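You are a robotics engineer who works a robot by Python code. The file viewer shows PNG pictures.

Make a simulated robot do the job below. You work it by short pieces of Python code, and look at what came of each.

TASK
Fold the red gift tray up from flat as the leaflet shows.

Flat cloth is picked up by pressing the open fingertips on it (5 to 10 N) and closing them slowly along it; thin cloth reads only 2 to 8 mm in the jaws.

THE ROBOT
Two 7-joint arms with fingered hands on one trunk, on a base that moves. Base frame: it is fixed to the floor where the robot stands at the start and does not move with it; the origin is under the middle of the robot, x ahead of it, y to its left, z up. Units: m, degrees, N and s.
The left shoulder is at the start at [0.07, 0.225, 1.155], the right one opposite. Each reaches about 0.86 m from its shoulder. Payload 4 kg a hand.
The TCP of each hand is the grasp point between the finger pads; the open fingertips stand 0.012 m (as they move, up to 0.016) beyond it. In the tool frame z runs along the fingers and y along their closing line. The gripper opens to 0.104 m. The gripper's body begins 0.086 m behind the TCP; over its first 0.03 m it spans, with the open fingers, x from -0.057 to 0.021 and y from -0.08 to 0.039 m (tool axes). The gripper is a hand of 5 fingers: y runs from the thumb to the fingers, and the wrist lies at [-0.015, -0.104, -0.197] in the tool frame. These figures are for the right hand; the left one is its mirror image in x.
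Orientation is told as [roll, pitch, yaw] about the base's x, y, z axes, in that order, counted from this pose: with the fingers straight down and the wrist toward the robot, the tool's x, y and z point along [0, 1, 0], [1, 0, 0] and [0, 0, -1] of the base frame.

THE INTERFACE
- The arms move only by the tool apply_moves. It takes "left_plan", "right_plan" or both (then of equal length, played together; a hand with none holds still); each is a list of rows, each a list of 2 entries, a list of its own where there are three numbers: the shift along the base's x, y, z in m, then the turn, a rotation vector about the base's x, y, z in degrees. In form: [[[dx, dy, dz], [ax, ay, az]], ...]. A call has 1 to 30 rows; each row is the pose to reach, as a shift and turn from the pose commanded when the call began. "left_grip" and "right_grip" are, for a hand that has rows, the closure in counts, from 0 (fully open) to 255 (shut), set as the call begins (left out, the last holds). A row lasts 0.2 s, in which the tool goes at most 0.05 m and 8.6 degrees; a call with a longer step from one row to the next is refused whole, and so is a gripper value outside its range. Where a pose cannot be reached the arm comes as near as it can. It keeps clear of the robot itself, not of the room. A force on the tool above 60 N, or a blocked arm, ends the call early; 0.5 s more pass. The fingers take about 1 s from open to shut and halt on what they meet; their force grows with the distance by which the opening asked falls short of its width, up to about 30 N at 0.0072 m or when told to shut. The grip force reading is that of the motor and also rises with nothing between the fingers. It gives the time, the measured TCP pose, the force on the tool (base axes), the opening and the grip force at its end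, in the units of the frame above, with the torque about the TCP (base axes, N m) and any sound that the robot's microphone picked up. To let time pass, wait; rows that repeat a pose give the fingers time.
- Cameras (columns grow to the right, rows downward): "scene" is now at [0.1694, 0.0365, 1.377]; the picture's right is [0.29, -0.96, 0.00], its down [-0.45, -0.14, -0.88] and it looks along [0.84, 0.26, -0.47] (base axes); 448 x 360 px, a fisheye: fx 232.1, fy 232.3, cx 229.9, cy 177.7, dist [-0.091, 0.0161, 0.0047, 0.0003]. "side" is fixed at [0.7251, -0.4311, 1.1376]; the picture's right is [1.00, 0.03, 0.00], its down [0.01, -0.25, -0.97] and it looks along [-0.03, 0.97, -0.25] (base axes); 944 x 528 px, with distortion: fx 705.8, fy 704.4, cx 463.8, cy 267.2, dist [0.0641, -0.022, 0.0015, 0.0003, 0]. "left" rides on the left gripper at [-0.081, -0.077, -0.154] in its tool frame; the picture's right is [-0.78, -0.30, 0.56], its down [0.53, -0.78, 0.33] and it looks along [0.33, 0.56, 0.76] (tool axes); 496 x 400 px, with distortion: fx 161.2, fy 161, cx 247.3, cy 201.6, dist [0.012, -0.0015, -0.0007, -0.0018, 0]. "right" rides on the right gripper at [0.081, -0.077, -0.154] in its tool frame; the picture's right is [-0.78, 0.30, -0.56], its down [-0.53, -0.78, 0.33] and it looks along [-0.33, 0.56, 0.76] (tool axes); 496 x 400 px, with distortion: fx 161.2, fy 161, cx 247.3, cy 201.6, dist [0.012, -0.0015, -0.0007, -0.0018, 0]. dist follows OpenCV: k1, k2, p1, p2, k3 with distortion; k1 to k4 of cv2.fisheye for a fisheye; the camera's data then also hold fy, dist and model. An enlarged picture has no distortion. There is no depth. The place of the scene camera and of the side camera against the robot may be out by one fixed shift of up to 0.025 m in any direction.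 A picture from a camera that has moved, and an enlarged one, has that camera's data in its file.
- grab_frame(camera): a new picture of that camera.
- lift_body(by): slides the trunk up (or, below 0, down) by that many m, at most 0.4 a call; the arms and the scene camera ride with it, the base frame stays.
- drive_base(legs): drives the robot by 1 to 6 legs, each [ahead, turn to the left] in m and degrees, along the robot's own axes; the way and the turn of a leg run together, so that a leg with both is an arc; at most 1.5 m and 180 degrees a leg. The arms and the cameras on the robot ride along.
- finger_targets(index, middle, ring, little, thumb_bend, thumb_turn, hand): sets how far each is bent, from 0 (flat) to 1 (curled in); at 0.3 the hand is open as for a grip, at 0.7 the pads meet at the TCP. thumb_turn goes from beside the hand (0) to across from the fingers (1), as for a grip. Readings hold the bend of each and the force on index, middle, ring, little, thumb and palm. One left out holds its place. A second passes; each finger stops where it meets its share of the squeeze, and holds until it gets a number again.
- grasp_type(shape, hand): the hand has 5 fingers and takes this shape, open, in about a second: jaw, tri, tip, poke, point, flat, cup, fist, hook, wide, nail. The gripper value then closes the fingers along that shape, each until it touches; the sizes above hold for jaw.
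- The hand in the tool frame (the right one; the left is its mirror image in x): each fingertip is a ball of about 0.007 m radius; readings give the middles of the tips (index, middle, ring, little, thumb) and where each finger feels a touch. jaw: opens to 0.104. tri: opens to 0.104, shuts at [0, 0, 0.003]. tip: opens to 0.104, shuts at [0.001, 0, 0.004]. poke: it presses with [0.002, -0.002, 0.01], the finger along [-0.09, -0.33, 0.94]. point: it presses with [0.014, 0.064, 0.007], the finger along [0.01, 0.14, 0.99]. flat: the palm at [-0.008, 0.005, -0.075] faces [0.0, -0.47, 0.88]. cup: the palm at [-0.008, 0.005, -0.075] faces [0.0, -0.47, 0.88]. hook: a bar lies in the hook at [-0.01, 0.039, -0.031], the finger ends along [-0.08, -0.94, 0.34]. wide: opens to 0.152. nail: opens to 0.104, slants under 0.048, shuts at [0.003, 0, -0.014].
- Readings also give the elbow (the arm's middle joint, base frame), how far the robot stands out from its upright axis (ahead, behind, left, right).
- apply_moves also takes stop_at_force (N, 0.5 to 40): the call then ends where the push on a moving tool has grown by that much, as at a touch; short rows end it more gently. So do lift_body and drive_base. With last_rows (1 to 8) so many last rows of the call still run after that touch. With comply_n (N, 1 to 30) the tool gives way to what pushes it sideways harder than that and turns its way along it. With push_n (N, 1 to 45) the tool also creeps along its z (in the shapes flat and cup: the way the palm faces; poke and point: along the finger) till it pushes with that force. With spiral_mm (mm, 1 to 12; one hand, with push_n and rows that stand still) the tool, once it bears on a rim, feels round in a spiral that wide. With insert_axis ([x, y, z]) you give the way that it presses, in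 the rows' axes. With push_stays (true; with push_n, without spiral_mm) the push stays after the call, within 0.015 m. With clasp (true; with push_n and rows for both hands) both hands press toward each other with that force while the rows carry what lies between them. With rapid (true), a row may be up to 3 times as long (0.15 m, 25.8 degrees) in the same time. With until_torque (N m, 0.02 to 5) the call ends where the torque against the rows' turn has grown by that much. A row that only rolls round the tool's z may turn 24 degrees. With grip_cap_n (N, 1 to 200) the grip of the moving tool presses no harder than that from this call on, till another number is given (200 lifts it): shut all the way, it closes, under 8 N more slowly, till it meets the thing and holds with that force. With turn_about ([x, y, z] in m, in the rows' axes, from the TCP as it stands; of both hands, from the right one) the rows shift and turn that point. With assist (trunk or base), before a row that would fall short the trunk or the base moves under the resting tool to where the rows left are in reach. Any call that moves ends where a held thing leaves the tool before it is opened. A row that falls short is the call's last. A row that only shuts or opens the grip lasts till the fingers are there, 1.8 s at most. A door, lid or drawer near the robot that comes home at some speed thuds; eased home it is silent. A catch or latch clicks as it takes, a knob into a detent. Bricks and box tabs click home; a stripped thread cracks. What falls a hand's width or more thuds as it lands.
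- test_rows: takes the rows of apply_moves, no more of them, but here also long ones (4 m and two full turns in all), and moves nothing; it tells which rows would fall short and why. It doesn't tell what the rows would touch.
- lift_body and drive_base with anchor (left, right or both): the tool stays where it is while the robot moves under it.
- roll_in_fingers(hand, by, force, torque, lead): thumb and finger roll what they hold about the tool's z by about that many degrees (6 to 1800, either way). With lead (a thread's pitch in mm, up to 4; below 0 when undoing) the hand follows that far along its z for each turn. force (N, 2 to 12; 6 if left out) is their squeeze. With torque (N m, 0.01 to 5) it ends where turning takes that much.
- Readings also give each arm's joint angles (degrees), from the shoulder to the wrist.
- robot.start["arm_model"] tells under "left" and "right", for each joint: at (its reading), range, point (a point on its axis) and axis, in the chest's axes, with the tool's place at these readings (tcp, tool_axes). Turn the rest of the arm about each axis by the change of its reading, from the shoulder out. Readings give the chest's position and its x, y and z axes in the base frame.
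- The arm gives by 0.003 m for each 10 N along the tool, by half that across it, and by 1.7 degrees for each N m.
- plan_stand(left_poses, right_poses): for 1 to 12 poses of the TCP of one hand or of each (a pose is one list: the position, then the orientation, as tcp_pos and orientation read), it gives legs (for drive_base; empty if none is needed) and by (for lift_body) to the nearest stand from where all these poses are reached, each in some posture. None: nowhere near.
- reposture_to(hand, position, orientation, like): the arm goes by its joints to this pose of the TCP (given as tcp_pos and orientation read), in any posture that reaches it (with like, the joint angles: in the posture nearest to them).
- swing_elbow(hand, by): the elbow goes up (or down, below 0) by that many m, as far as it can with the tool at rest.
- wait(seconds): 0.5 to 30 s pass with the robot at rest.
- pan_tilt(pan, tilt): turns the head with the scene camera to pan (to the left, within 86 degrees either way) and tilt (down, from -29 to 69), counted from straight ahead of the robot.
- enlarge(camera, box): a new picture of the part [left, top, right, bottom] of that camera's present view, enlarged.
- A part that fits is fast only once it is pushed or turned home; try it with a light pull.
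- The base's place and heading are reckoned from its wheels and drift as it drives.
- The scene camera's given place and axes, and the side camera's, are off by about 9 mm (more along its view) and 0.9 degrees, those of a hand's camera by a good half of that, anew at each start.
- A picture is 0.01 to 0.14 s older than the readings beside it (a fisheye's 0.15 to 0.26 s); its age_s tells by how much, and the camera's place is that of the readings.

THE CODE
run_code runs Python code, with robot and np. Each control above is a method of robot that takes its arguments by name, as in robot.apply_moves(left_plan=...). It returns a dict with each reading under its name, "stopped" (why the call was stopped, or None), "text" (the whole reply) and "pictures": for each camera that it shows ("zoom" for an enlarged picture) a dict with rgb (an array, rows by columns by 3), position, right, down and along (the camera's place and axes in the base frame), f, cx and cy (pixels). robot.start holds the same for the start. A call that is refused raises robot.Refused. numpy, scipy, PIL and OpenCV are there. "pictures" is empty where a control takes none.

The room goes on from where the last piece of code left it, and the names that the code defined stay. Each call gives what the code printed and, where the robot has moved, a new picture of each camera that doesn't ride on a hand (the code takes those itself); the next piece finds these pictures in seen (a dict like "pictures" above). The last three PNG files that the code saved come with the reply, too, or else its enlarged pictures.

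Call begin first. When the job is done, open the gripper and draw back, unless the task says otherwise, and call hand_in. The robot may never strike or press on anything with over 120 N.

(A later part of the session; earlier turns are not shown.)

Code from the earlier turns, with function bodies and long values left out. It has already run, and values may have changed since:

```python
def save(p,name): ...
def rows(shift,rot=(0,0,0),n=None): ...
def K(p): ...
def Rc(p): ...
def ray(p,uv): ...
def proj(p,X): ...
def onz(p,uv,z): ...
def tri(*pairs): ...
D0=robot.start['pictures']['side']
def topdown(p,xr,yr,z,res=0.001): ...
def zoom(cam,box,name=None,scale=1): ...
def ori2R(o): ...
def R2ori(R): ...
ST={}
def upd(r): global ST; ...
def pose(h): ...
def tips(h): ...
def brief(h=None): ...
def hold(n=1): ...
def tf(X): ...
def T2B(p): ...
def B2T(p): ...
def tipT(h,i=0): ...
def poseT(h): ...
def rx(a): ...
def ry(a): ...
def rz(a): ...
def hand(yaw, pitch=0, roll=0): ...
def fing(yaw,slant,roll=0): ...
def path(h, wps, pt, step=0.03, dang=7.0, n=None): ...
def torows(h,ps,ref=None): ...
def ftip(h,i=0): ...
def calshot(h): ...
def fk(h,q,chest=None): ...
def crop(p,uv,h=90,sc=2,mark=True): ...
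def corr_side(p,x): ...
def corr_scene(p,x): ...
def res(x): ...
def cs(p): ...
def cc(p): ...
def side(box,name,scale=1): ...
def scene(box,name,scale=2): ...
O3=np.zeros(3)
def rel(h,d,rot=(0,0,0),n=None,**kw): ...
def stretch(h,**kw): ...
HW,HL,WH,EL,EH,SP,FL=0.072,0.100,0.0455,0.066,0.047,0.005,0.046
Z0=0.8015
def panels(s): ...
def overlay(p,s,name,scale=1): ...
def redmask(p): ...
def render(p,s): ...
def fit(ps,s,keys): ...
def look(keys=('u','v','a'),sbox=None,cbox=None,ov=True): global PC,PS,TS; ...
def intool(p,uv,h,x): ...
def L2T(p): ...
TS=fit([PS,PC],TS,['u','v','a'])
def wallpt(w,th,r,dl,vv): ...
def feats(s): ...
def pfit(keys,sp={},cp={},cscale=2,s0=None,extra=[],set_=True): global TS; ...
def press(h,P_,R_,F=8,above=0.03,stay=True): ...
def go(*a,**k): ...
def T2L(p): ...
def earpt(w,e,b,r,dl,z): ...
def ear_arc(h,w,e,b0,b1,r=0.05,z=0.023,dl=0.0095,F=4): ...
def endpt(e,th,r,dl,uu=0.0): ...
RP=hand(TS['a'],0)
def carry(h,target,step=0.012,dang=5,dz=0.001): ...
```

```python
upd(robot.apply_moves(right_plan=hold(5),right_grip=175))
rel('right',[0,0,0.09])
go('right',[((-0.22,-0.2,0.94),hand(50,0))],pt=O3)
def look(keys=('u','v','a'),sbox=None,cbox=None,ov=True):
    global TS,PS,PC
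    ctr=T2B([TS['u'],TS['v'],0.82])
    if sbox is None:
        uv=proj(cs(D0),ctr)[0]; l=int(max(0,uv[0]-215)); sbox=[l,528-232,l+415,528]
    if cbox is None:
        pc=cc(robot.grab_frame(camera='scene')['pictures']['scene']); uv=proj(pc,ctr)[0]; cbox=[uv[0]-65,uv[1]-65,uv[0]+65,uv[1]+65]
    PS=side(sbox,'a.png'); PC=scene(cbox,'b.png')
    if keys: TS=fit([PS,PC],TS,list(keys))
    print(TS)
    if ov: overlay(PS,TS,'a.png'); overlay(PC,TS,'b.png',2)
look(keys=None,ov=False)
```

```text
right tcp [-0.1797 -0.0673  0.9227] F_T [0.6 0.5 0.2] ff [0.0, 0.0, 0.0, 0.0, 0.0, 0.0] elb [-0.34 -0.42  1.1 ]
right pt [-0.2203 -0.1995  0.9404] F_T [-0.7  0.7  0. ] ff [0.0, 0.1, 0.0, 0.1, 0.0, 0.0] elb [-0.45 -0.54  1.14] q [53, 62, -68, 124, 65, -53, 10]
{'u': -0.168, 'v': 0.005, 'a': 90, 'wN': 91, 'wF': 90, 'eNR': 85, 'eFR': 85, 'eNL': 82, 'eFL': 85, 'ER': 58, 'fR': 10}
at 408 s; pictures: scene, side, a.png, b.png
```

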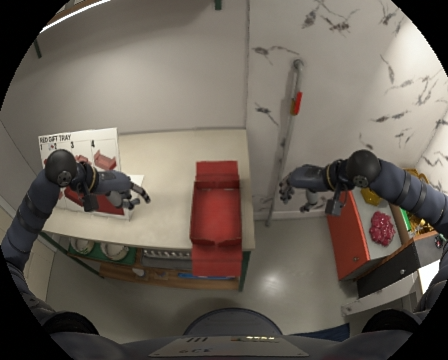

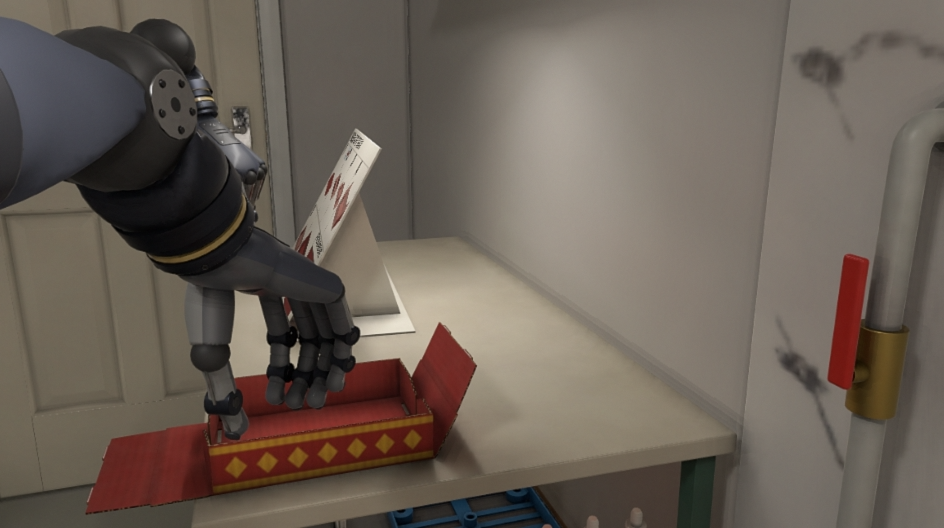

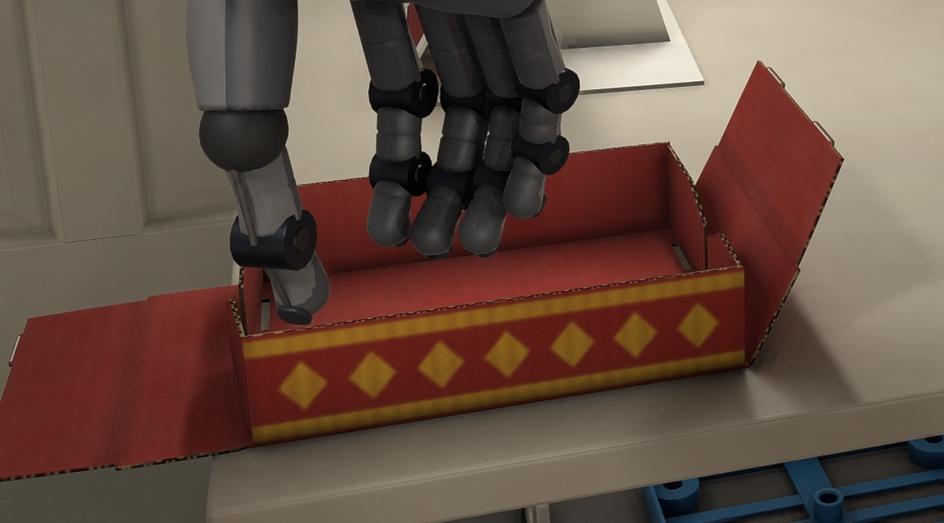

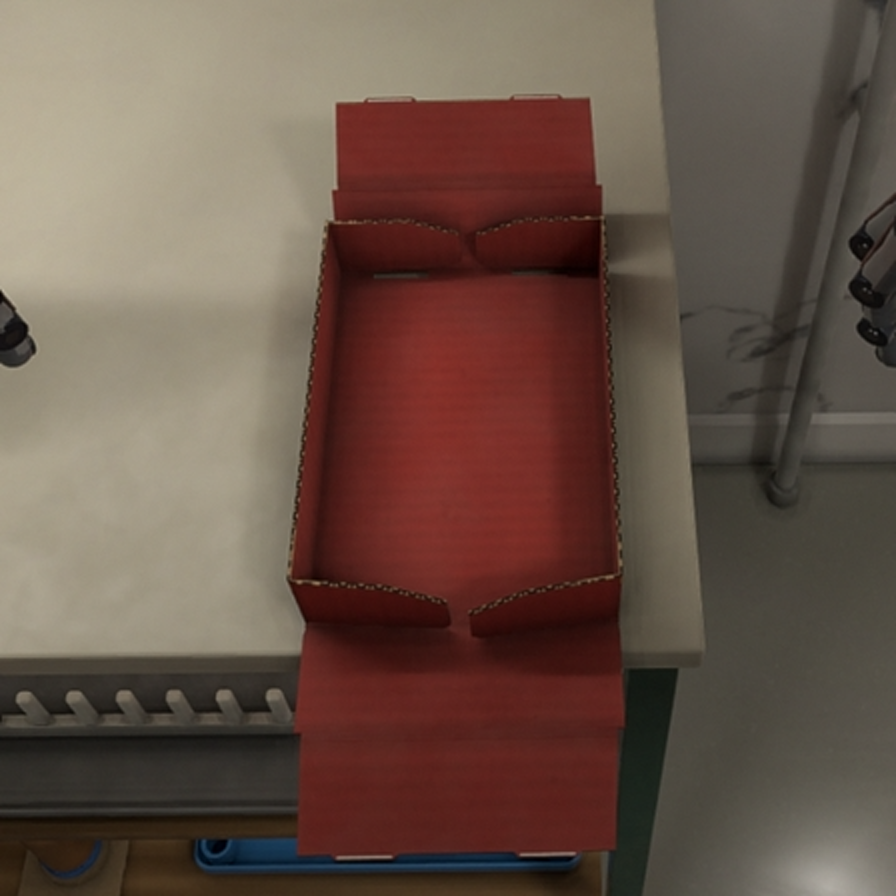

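```python
pfit(['u','v','a'],sp={'wNR':(743,268),'wNL':(243,338),'wFR':(669,143)},cp={'wNL':(622,574),'wFL':(289,579),'wFR':(328,223),'wNR':(605,217),'fNL':(616,850),'fFL':(299,855)})
go('left',[(L2T([-0.02,-0.012,0.11]),hand(-80,15))])
press('left',L2T([-0.02,-0.012,0]),hand(-80,15),F=9,above=0.05)
upd(robot.grasp_type(shape='flat',hand='right')); upd(robot.wait(seconds=1.2)); MT=ftip('right',1); print(ST['right_fingertips'])
RF=hand(25,-12)
go('right',[((-0.26,-0.17,0.85),hand(35,-12)),((-0.30,-0.12,0.762),RF),(L2T([0,0.145,-0.04]),RF)],pt=MT,test=True)
```

```text
{'u': -0.1674, 'v': 0.0046, 'a': 90.3031, 'wN': 91, 'wF': 90, 'eNR': 85, 'eFR': 85, 'eNL': 82, 'eFL': 85, 'ER': 58, 'fR': 10} res mm [ 0.5  0.2 -0.5  0.7  0.5  0.5 -0.9  0.6  0.9  1.2  0.5 -0.7 -1.  -0.6
 -0.4 -0.3  0.2 -0.1]
left pt [-0.1549 -0.0151  0.9128] F_T [-0.2  0.2 -0.7] ff [0.0, 0.0, 0.0, 0.1, 0.1, 0.0] elb [-0.35  0.31  1.05] q [50, 24, -48, 93, 64, -90, -29]
STOPPED stopped in row 9 (left hand): the force on the tool changed by as much as was asked; the commanded pose now lies on the row's line, as far along as the tool got
left tcp [-0.149   0.044   0.8243] F_T [-0.3  1.9  9.7] ff [9.2, 0.0, 0.0, 0.0, 0.0, 0.1] elb [-0.38  0.3   1.02]
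[-0.1526 -0.0178  0.8096] ['left_touch: [[-0.0108, 0.069, 0.0053], -, -, -, -]'] [-0.0143, 0.062, -0.0002]
[[0.0122, 0.096, -0.0255], [-0.01, 0.1059, -0.0196], [-0.0322, 0.0944, -0.0198], [-0.0552, 0.0735, -0.0326], [0.0411, 0.0555, -0.0464]]
TEST every row is in reach
at 417 s; pictures: scene, side
```

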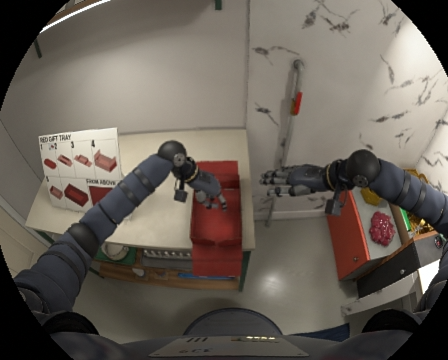

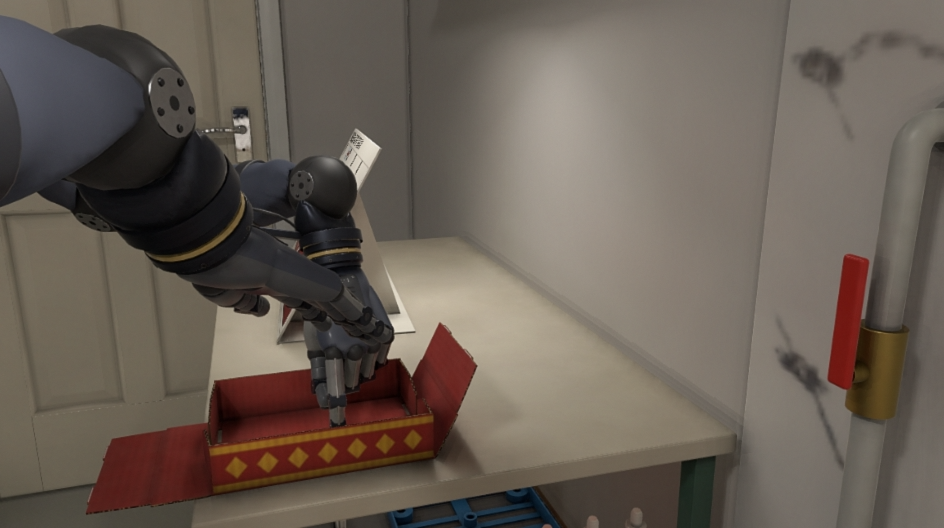

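```python
RF=hand(15,-12)
go('right',[((-0.27,-0.18,0.86),hand(35,-12)),((-0.315,-0.16,0.757),hand(25,-12))],pt=MT)
go('right',[(L2T([0,0.147,-0.045]),RF)],pt=MT,step=0.015)
look(keys=None,ov=False); save(PS,'c.png')
go('right',[(L2T([0,0.143,-0.01]),RF)]+[(endpt('L',th,0.037,0.009),None) for th in range(10,71,6)],pt=MT,step=0.005,stop_at_force=7)
print(T2L(B2T(tips('right'))))
TS['EL']=70; TS['fL']=8; look(keys=None)
```

```text
right pt [-0.3118 -0.1624  0.7571] F_T [-0.4  0.8  0.5] ff [0.0, 0.0, 0.0, 0.0, 0.0, 0.0] elb [-0.62 -0.52  1.04] q [-11, 55, -63, 119, -44, -40, 81]
right pt [-0.3164  0.0072  0.7547] F_T [0.2 0.2 0.5] ff [0.0, 0.1, 0.1, 0.0, 0.1, 0.0] elb [-0.65 -0.36  0.92] q [-10, 19, -69, 108, -48, -62, 68]
{'u': -0.1674, 'v': 0.0046, 'a': 90.3031, 'wN': 91, 'wF': 90, 'eNR': 85, 'eFR': 85, 'eNL': 82, 'eFL': 85, 'ER': 58, 'fR': 10}
right pt [-0.2883  0.003   0.8335] F_T [-1.6  0.3 -0.4] ff [0.0, 1.6, 0.0, 0.0, 0.0, 0.0] elb [-0.63 -0.36  0.92] q [-7, 19, -68, 122, -39, -72, 56]
[[ 0.0178  0.1371  0.0358]
 [-0.0018  0.1203  0.0352]
 [-0.0254  0.1234  0.0354]
 [-0.0527  0.1426  0.0387]
 [ 0.0345  0.1869  0.0479]]
{'u': -0.1674, 'v': 0.0046, 'a': 90.3031, 'wN': 91, 'wF': 90, 'eNR': 85, 'eFR': 85, 'eNL': 82, 'eFL': 85, 'ER': 58, 'fR': 10, 'EL': 70, 'fL': 8}
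at 429 s; pictures: scene, side, c.png, a.png, b.png
```

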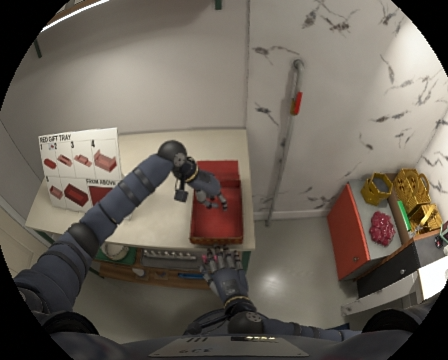

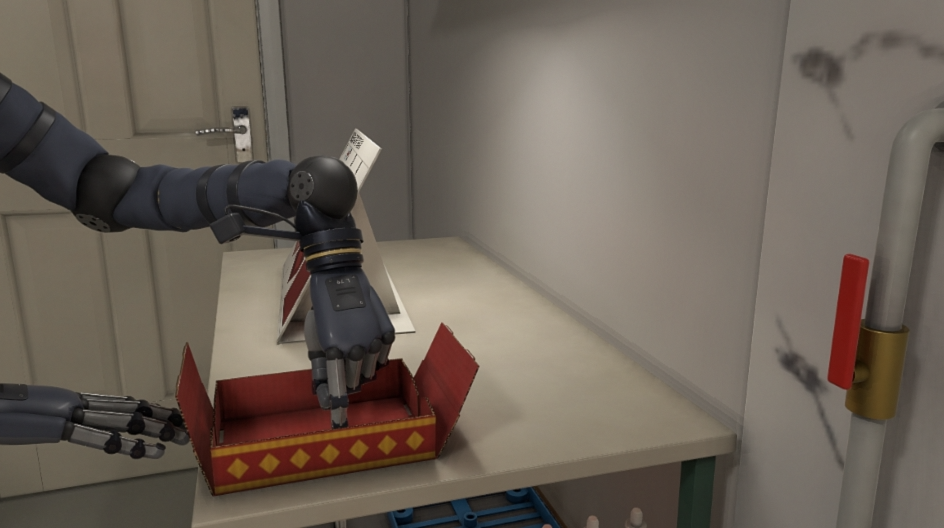

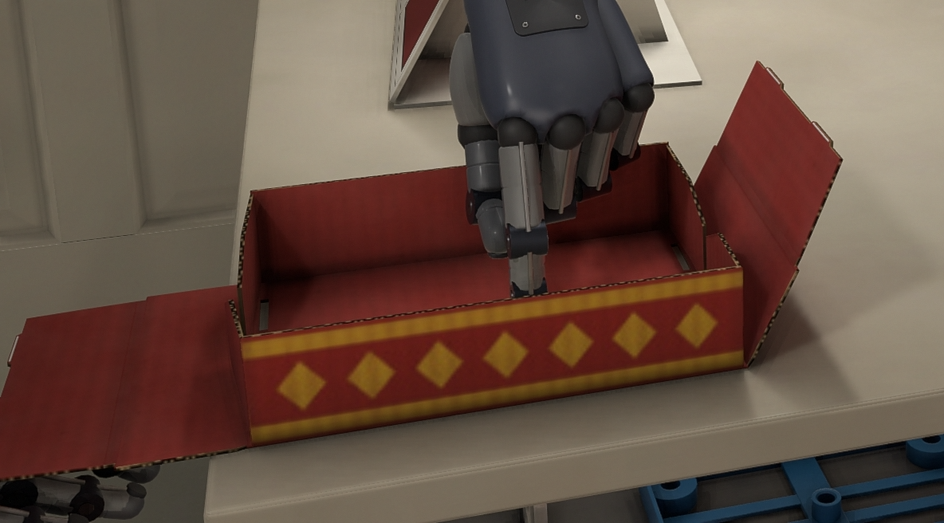

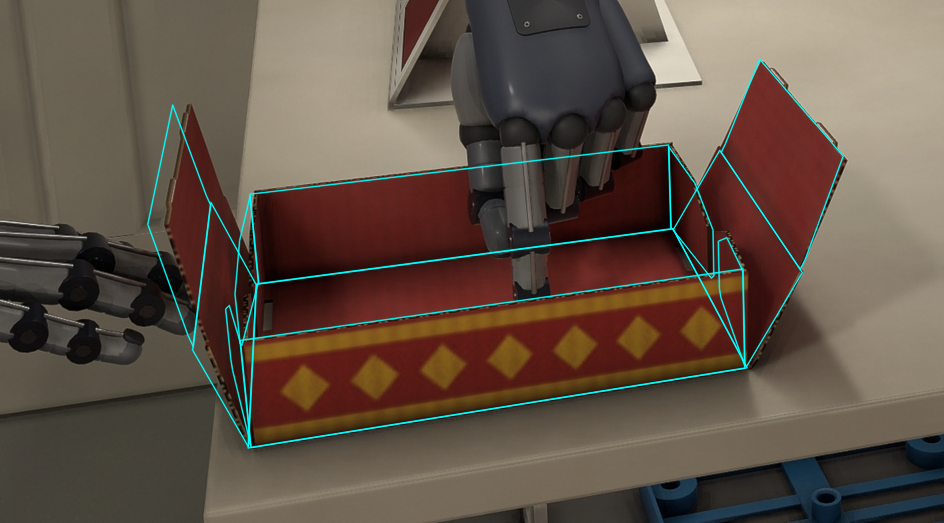

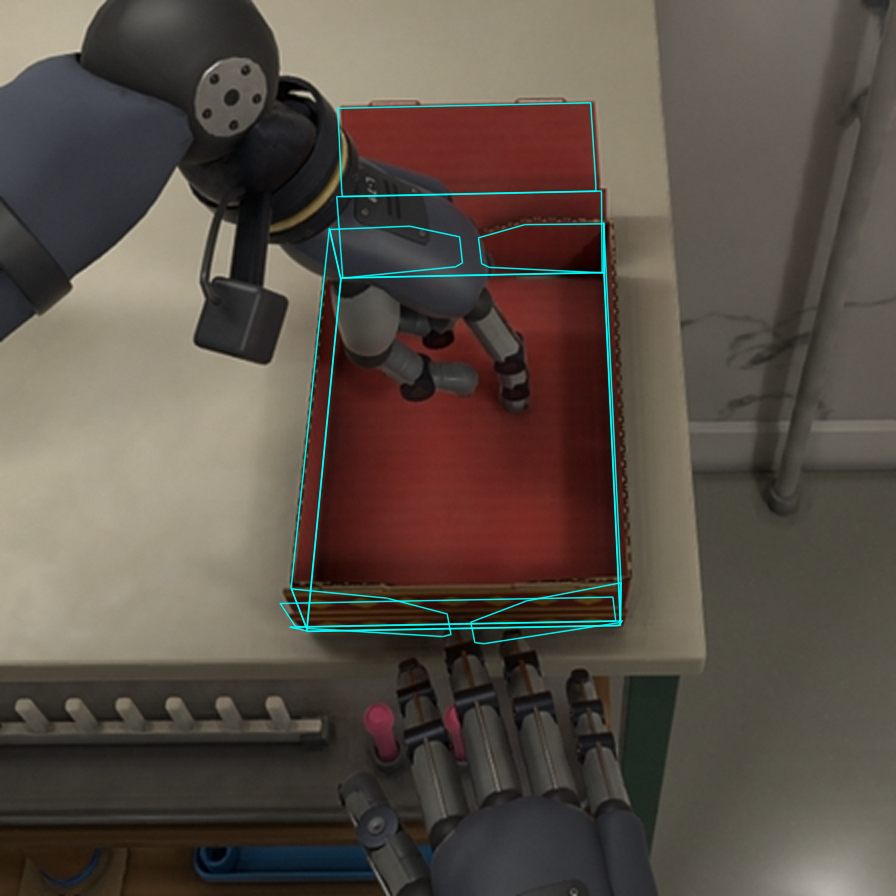

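```python
go('right',[(endpt('L',th,0.034,0.009),None) for th in (76,82,88,92)],pt=MT,step=0.0015,stop_at_force=3)
print(T2L(B2T(tips('right'))))
upd(robot.wait(seconds=1.5)); brief()
TS['EL']=90; look(keys=None,ov=False)
side([150,330,330,505],'c.png')
```

```text
right pt [-0.2778  0.004   0.8362] F_T [-1.1 -0.7 -1. ] ff [0.0, 1.1, 0.0, 0.0, 0.1, 0.0] elb [-0.62 -0.35  0.92] q [-6, 18, -67, 122, -38, -72, 55]
STOPPED stopped in row 11 (right hand): the force on the tool changed by as much as was asked; the commanded pose now lies on the row's line, as far along as the tool got
[[ 0.0186  0.1266  0.0384]
 [-0.0001  0.1106  0.0354]
 [-0.0241  0.1134  0.0374]
 [-0.0514  0.133   0.0403]
 [ 0.0353  0.1765  0.0505]]
left [0.5656, 0.2422, 0.8239] [0.1, 13.8, -61.0] F [1.4, 1.0, 9.6] ff [8.7, 0.1, 0.0, 0.0, 0.0, 0.0] op 0.0002
right [0.3674, 0.1156, 0.795] [0.1, -12.0, 33.8] F [-0.4, 0.2, -0.6] ff [0.0, 1.1, 0.1, 0.0, 0.1, 0.1] op 0.0959
  > left_touch: [[-0.0108, 0.0688, 0.0058], -, -, -, -]
  > right_touch: [-, [-0.0153, 0.1146, -0.0199], -, -, -]
{'u': -0.1674, 'v': 0.0046, 'a': 90.3031, 'wN': 91, 'wF': 90, 'eNR': 85, 'eFR': 85, 'eNL': 82, 'eFL': 85, 'ER': 58, 'fR': 10, 'EL': 90, 'fL': 8}
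at 433 s; pictures: scene, side, a.png, b.png, c.png
```

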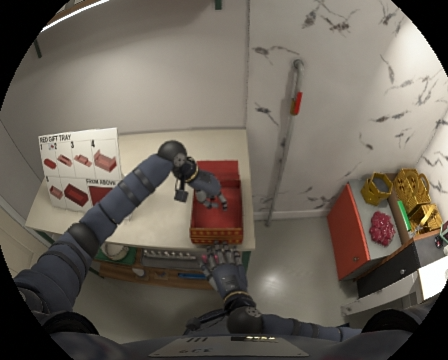

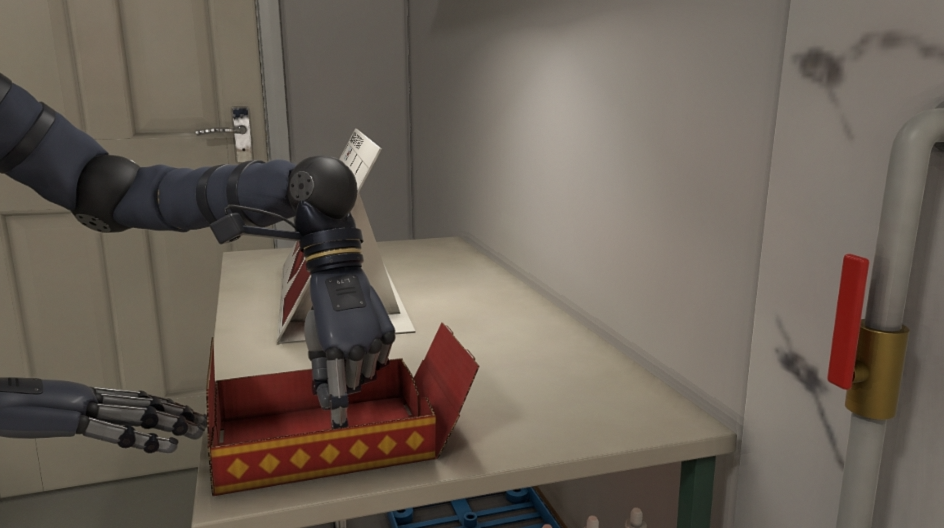

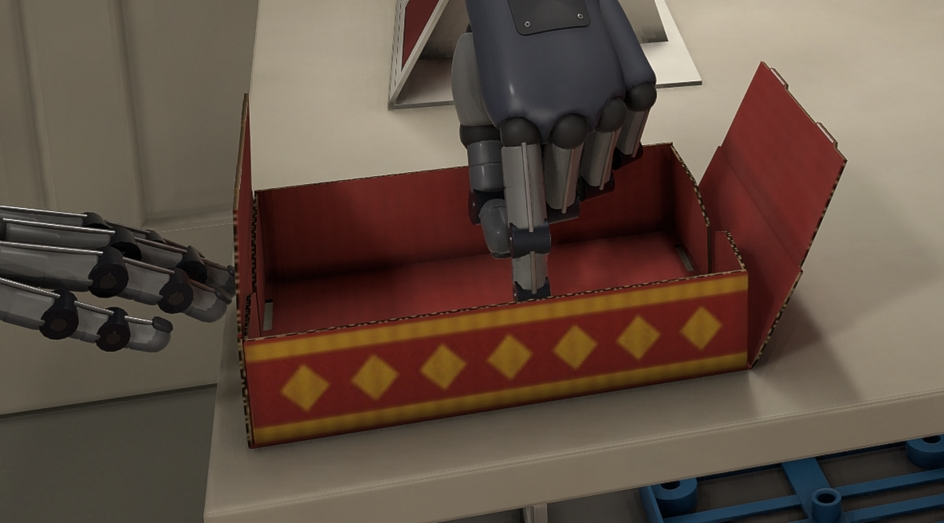

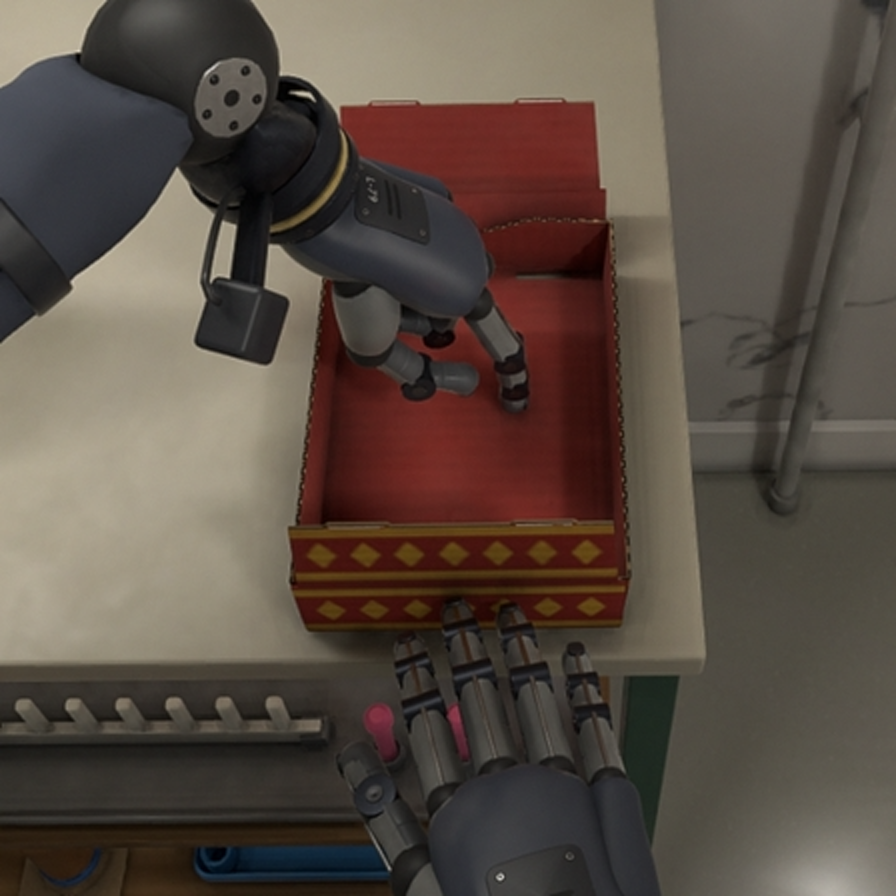

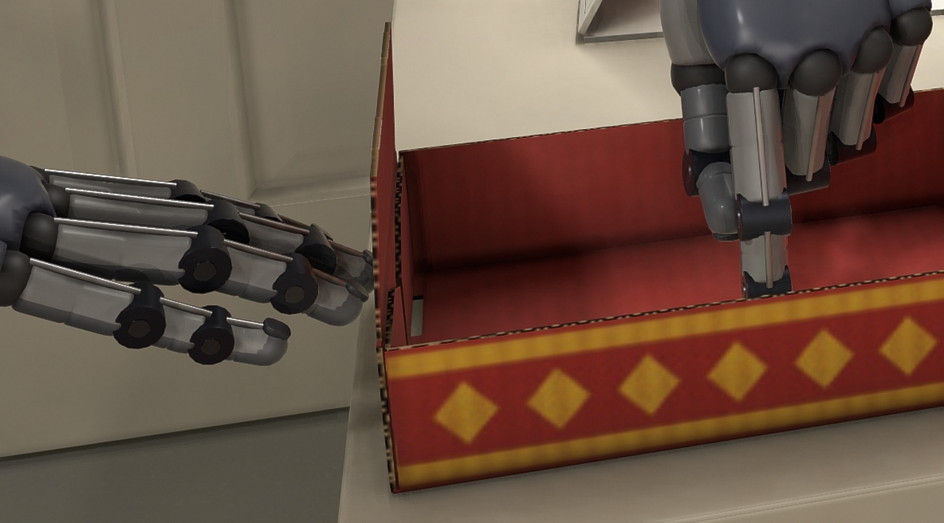

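```python
TS['u']+=0.001
def flappt(e,ph,rho,dl,uu=0.0,hz=0.048,hs=0.0):
    sv=1 if e=='L' else -1; t=np.radians(ph)
    s=hs-rho*np.sin(t)+dl*np.cos(t); z=hz+rho*np.cos(t)+dl*np.sin(t)
    return L2T([uu,sv*(HL+s),z])
MT=ftip('right',1); RF2=hand(12,0)
go('right',[(L2T([0,0.114,0.04]),RF),(L2T([0,0.114,0.08]),RF2)],pt=MT,step=0.005,stop_at_force=5)
go('right',[(flappt('L',ph,0.033,0.0095),None) for ph in range(5,51,5)],pt=MT,step=0.004,stop_at_force=6)
side([150,330,330,505],'c.png')
go('right',[(flappt('L',ph,0.033,0.009),None) for ph in range(55,91,5)],pt=MT,step=0.004,stop_at_force=6)
print(T2L(B2T(tips('right')))); brief('right')
TS['fL']=90; look(keys=None,ov=False); side([150,330,330,505],'a.png')
```

```text
TEST right hand would fall short: row 12, 13, 14, 15 (row 12: the arm would meet the robot's body; short by 0.006 m and 1.0 degrees; the last pose is in reach with the trunk moved by 0.05 m; with assist the robot looks for a place from which the rows are in reach)
Traceback (most recent call last):
  File "code72", line 8, in <module>
    go('right',[(L2T([0,0.114,0.04]),RF),(L2T([0,0.114,0.08]),RF2)],pt=MT,step=0.005,stop_at_force=5)
    ~~^^^^^^^^^^^^^^^^^^^^^^^^^^^^^^^^^^^^^^^^^^^^^^^^^^^^^^^^^^^^^^^^^^^^^^^^^^^^^^^^^^^^^^^^^^^^^^^
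  File "code43", line 6, in go
    if not r and not k.get('test'): raise RuntimeError('not in reach')
                                    ^^^^^^^^^^^^^^^^^^^^^^^^^^^^^^^^^^
RuntimeError: not in reach
at 433 s; pictures: scene, side
```

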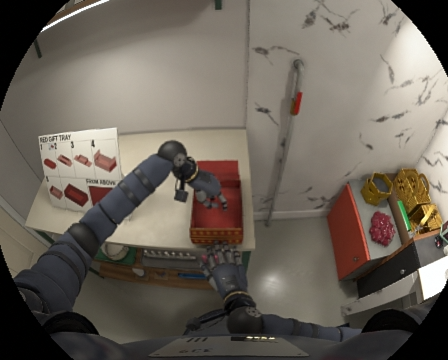

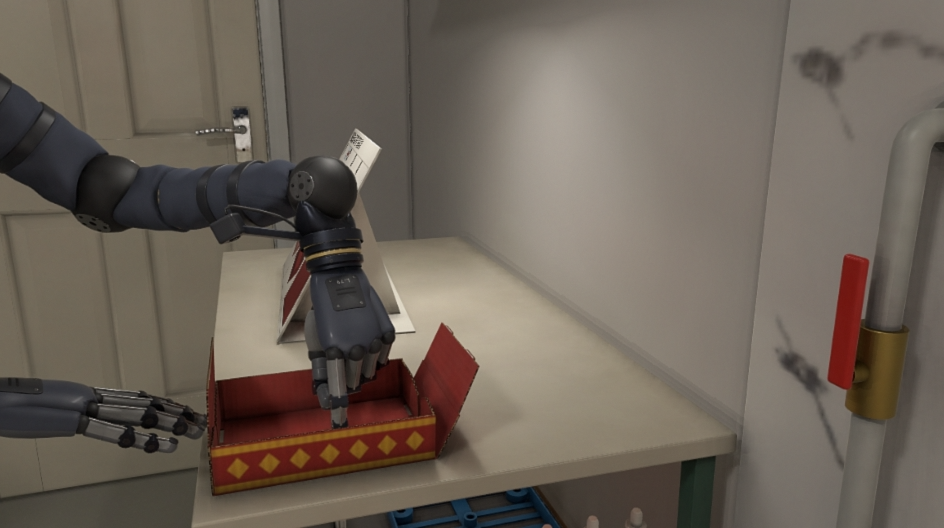

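```python
go('right',[(L2T([0,0.114,0.04]),RF),(L2T([0,0.114,0.08]),RF)],pt=MT,step=0.005,stop_at_force=5)
go('right',[(flappt('L',ph,0.033,0.0095),None) for ph in range(5,51,5)],pt=MT,step=0.004,stop_at_force=6)
side([150,330,330,505],'c.png')
go('right',[(flappt('L',ph,0.033,0.009),hand(15,-12+(ph-50)*0.2)) for ph in range(55,91,5)],pt=MT,step=0.004,stop_at_force=6)
print(T2L(B2T(tips('right')))); brief('right')
TS['fL']=90; look(keys=None,ov=False); side([150,330,330,505],'a.png')
```

```text
right pt [-0.28    0.0031  0.8824] F_T [-0.1  0.4 -0.7] ff [0.0, 0.4, 0.1, 0.0, 0.1, 0.0] elb [-0.62 -0.34  0.92] q [-6, 16, -66, 129, -37, -79, 49]
right pt [-0.2473  0.0055  0.8771] F_T [-1.1  1.   1.1] ff [0.1, 1.8, 0.0, 0.0, 0.1, 0.0] elb [-0.6  -0.33  0.92] q [-2, 15, -63, 126, -32, -78, 49]
right pt [-0.2314  0.0019  0.8585] F_T [0.2 1.  1.7] ff [0.1, 1.6, 0.0, 0.1, 0.1, 0.1] elb [-0.58 -0.32  0.91] q [1, 12, -59, 124, -21, -85, 42]
[[ 0.0165  0.0806  0.0613]
 [-0.003   0.0649  0.0578]
 [-0.0263  0.0673  0.0602]
 [-0.0541  0.0864  0.0675]
 [ 0.0335  0.1285  0.0794]]
right [0.4084, 0.1255, 0.8309] [-0.1, -3.9, 34.1] F [-0.1, 1.0, 1.7] ff [0.1, 1.6, 0.0, 0.1, 0.1, 0.1] op 0.0959
  > left_touch: [[-0.012, 0.069, 0.005], -, -, -, -]
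  > right_touch: [-, [-0.0106, 0.1074, -0.0166], -, -, -]
{'u': -0.1664, 'v': 0.0046, 'a': 90.3031, 'wN': 91, 'wF': 90, 'eNR': 85, 'eFR': 85, 'eNL': 82, 'eFL': 85, 'ER': 58, 'fR': 10, 'EL': 90, 'fL': 90}
at 441 s; pictures: scene, side, c.png, b.png, a.png
```

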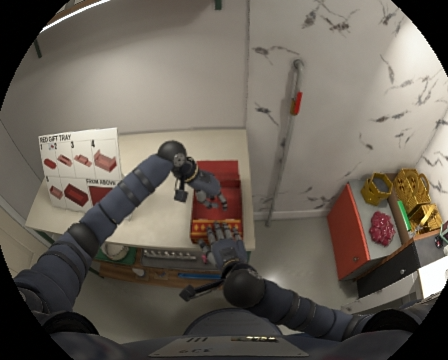

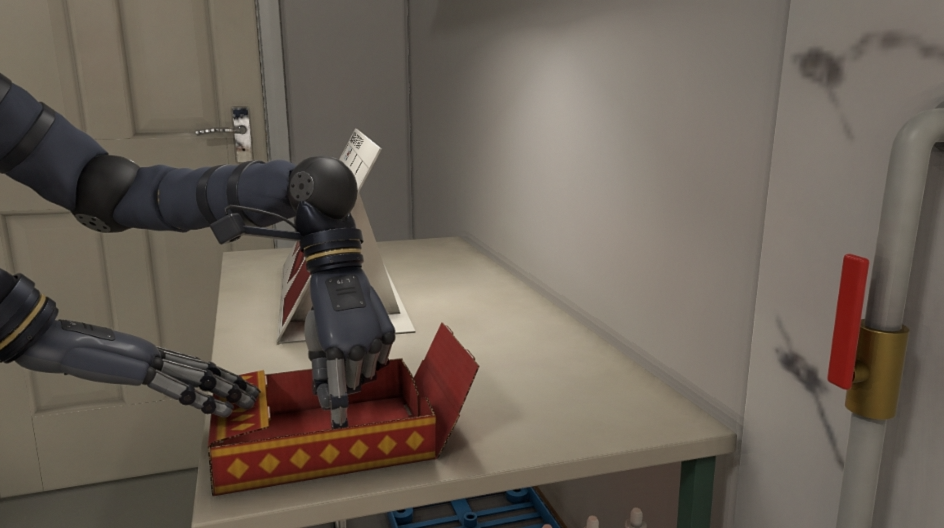

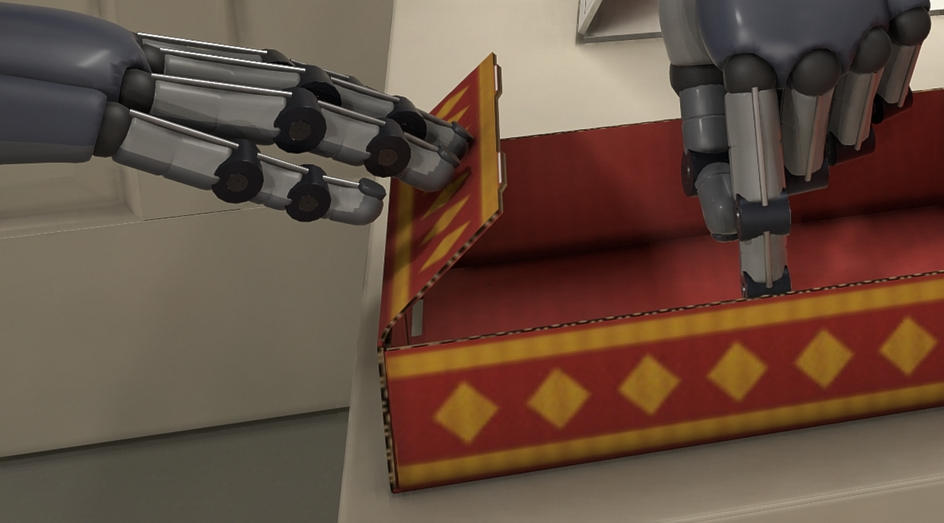

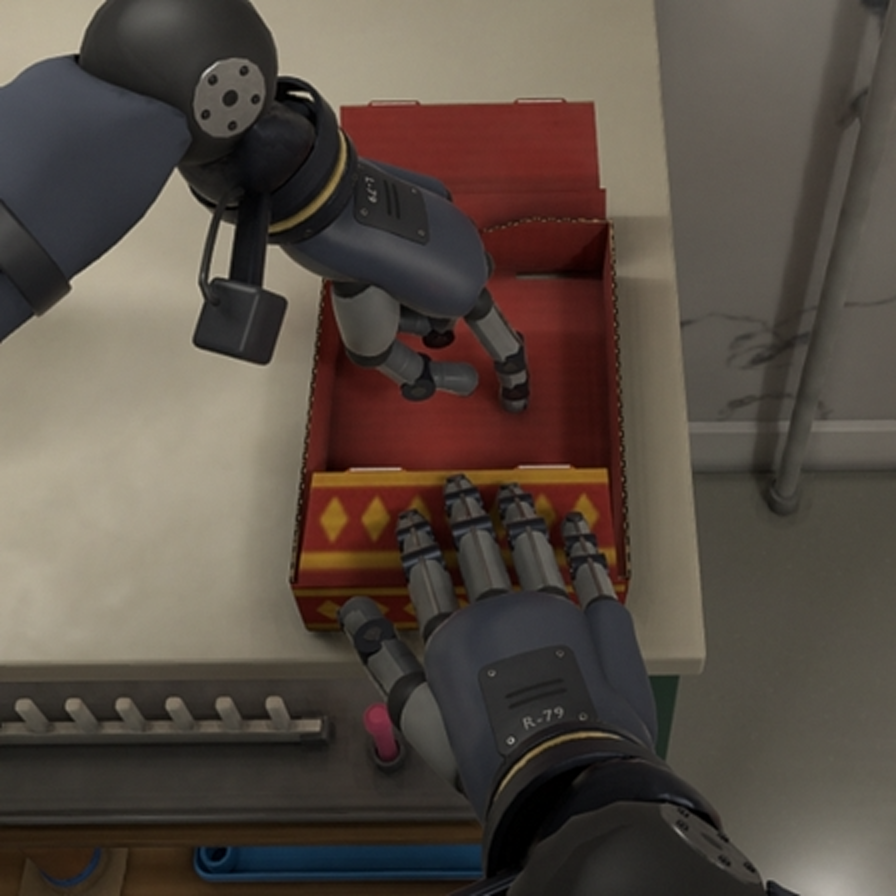

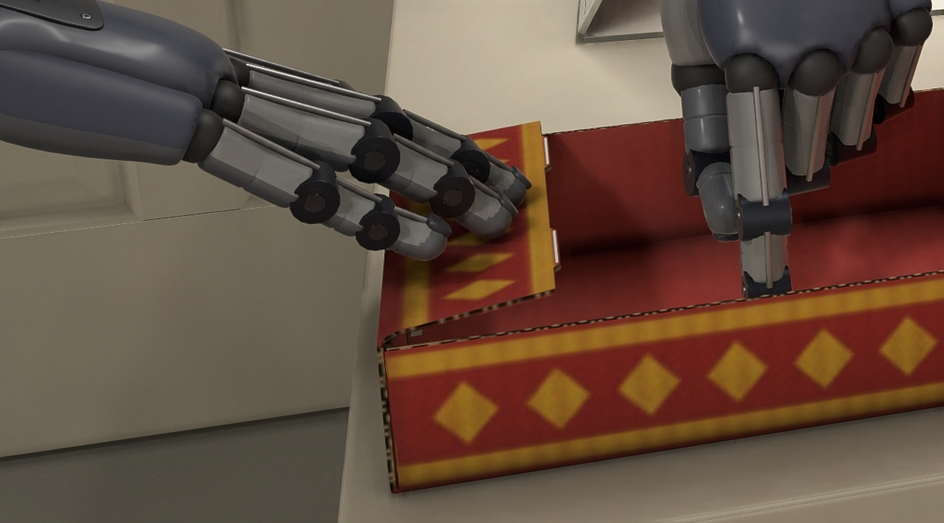

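```python
go('right',[(flappt('L',ph,0.036,0.008),hand(15,-4+(ph-90)*0.65)) for ph in range(95,121,5)],pt=MT,step=0.003,dang=2,stop_at_force=6)
print(T2L(B2T(tips('right')))); brief('right')
TS['fL']=120; look(keys=None,ov=False); side([150,330,330,505],'a.png')
```

```text
right pt [-0.2341  0.0043  0.8384] F_T [1.6 0.2 1.3] ff [0.5, 1.3, 0.1, 0.1, 0.1, 0.0] elb [-0.54 -0.26  0.91] q [7, 2, -50, 120, -5, -106, 34]
[[ 0.0198  0.0802  0.0434]
 [-0.0006  0.0666  0.0362]
 [-0.0235  0.0688  0.0427]
 [-0.0502  0.0846  0.0579]
 [ 0.0391  0.1207  0.0754]]
right [0.4017, 0.1263, 0.8467] [0.2, 15.3, 33.4] F [1.4, 0.7, 1.3] ff [0.5, 1.3, 0.1, 0.1, 0.1, 0.0] op 0.0
  > left_touch: [[-0.0126, 0.0692, 0.0043], -, -, -, -]
  > right_touch: [[0.0129, 0.0952, -0.0192], [-0.0109, 0.1053, -0.015], -, -, -]
{'u': -0.1664, 'v': 0.0046, 'a': 90.3031, 'wN': 91, 'wF': 90, 'eNR': 85, 'eFR': 85, 'eNL': 82, 'eFL': 85, 'ER': 58, 'fR': 10, 'EL': 90, 'fL': 120}
at 444 s; pictures: scene, side, b.png, a.png
```

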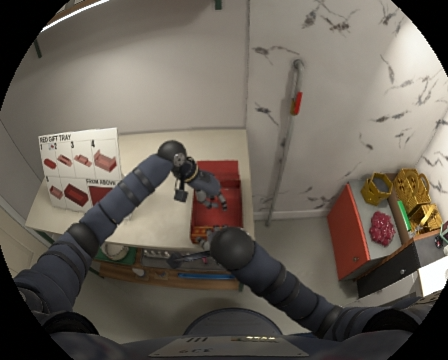

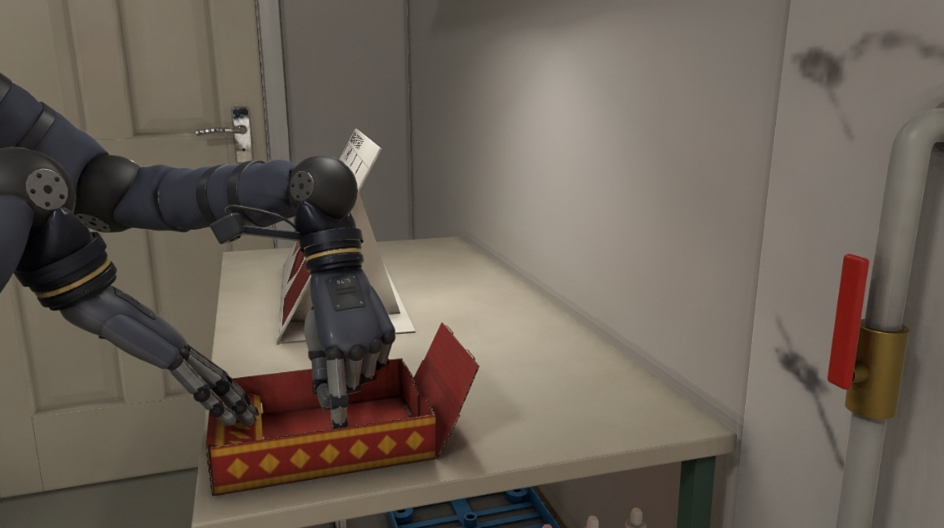

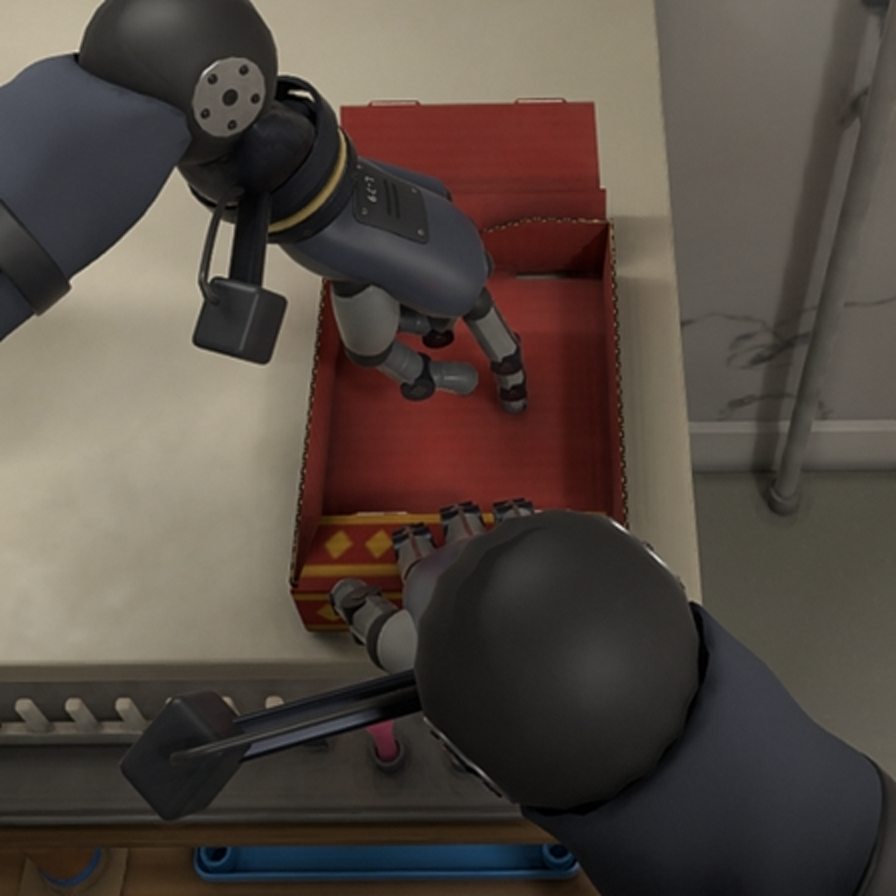

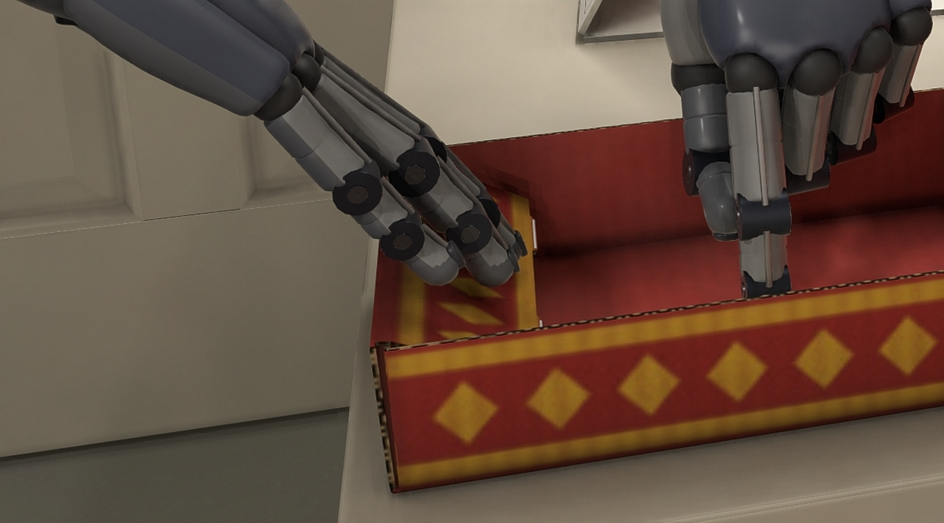

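```python
go('right',[(flappt('L',95,0.036,0.010),hand(15,0)),(flappt('L',70,0.034,0.012),hand(18,-8)),(L2T([0,0.115,0.098]),hand(25,-12)),(L2T([-0.10,0.11,0.115]),hand(40,-12)),(L2T([-0.14,0.05,0.13]),hand(40,-10))],pt=MT,step=0.012)
upd(robot.grasp_type(shape='jaw',hand='right'))
upd(robot.apply_moves(right_plan=hold(2),right_grip=160))
TS.update(EL=60,fL=70); look(keys=None,ov=False); side([150,330,330,505],'c.png')
```

```text
TEST right hand would fall short: row 10, 11, 19, 20, 21 (row 10: the arm would meet the robot's body; short by 0.003 m and 1.0 degrees; another posture of the arm reaches the last pose; with assist the robot looks for a place from which the rows are in reach)
Traceback (most recent call last):
  File "code75", line 2, in <module>
    go('right',[(flappt('L',95,0.036,0.010),hand(15,0)),(flappt('L',70,0.034,0.012),hand(18,-8)),(L2T([0,0.115,0.098]),hand(25,-12)),(L2T([-0.10,0.11,0.115]),hand(40,-12)),(L2T([-0.14,0.05,0.13]),hand(40,-10))],pt=MT,step=0.012)
    ~~^^^^^^^^^^^^^^^^^^^^^^^^^^^^^^^^^^^^^^^^^^^^^^^^^^^^^^^^^^^^^^^^^^^^^^^^^^^^^^^^^^^^^^^^^^^^^^^^^^^^^^^^^^^^^^^^^^^^^^^^^^^^^^^^^^^^^^^^^^^^^^^^^^^^^^^^^^^^^^^^^^^^^^^^^^^^^^^^^^^^^^^^^^^^^^^^^^^^^^^^^^^^^^^^^^^^^^^^^^^^^^
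  File "code43", line 6, in go
    if not r and not k.get('test'): raise RuntimeError('not in reach')
                                    ^^^^^^^^^^^^^^^^^^^^^^^^^^^^^^^^^^
RuntimeError: not in reach
at 444 s; pictures: scene, side
```

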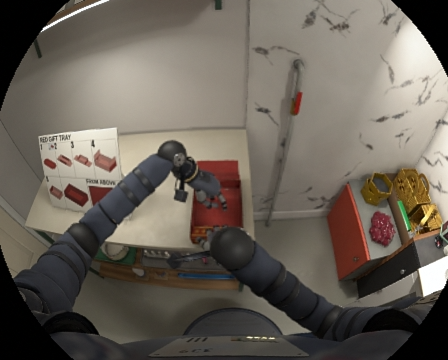

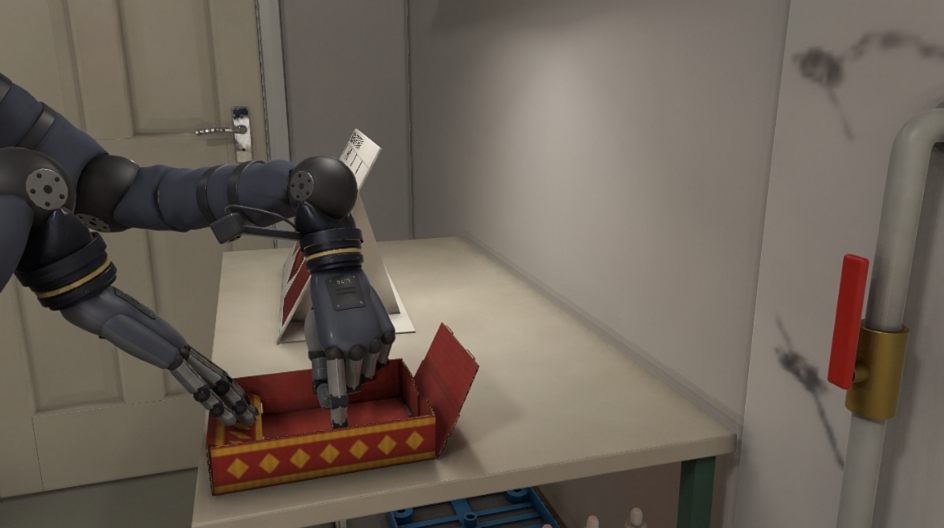

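```python
go('right',[(flappt('L',95,0.036,0.010),hand(15,5)),(L2T([0,0.072,0.08]),hand(22,0)),(L2T([-0.005,0.075,0.105]),hand(30,-3)),(L2T([-0.10,0.06,0.115]),hand(40,-5))],pt=MT,step=0.012)
upd(robot.grasp_type(shape='jaw',hand='right'))
upd(robot.apply_moves(right_plan=hold(2),right_grip=160))
TS.update(EL=60,fL=70); look(keys=None,ov=False); side([150,330,330,505],'c.png')
```

```text
right pt [-0.223  -0.0953  0.9149] F_T [ 0.4  0.5 -0.1] ff [0.1, 0.1, 0.0, 0.1, 0.0, 0.0] elb [-0.56 -0.49  1.  ] q [3, 46, -36, 139, 27, -66, 19]
{'u': -0.1664, 'v': 0.0046, 'a': 90.3031, 'wN': 91, 'wF': 90, 'eNR': 85, 'eFR': 85, 'eNL': 82, 'eFL': 85, 'ER': 58, 'fR': 10, 'EL': 60, 'fL': 70}
at 451 s; pictures: scene, side, a.png, b.png, c.png
```

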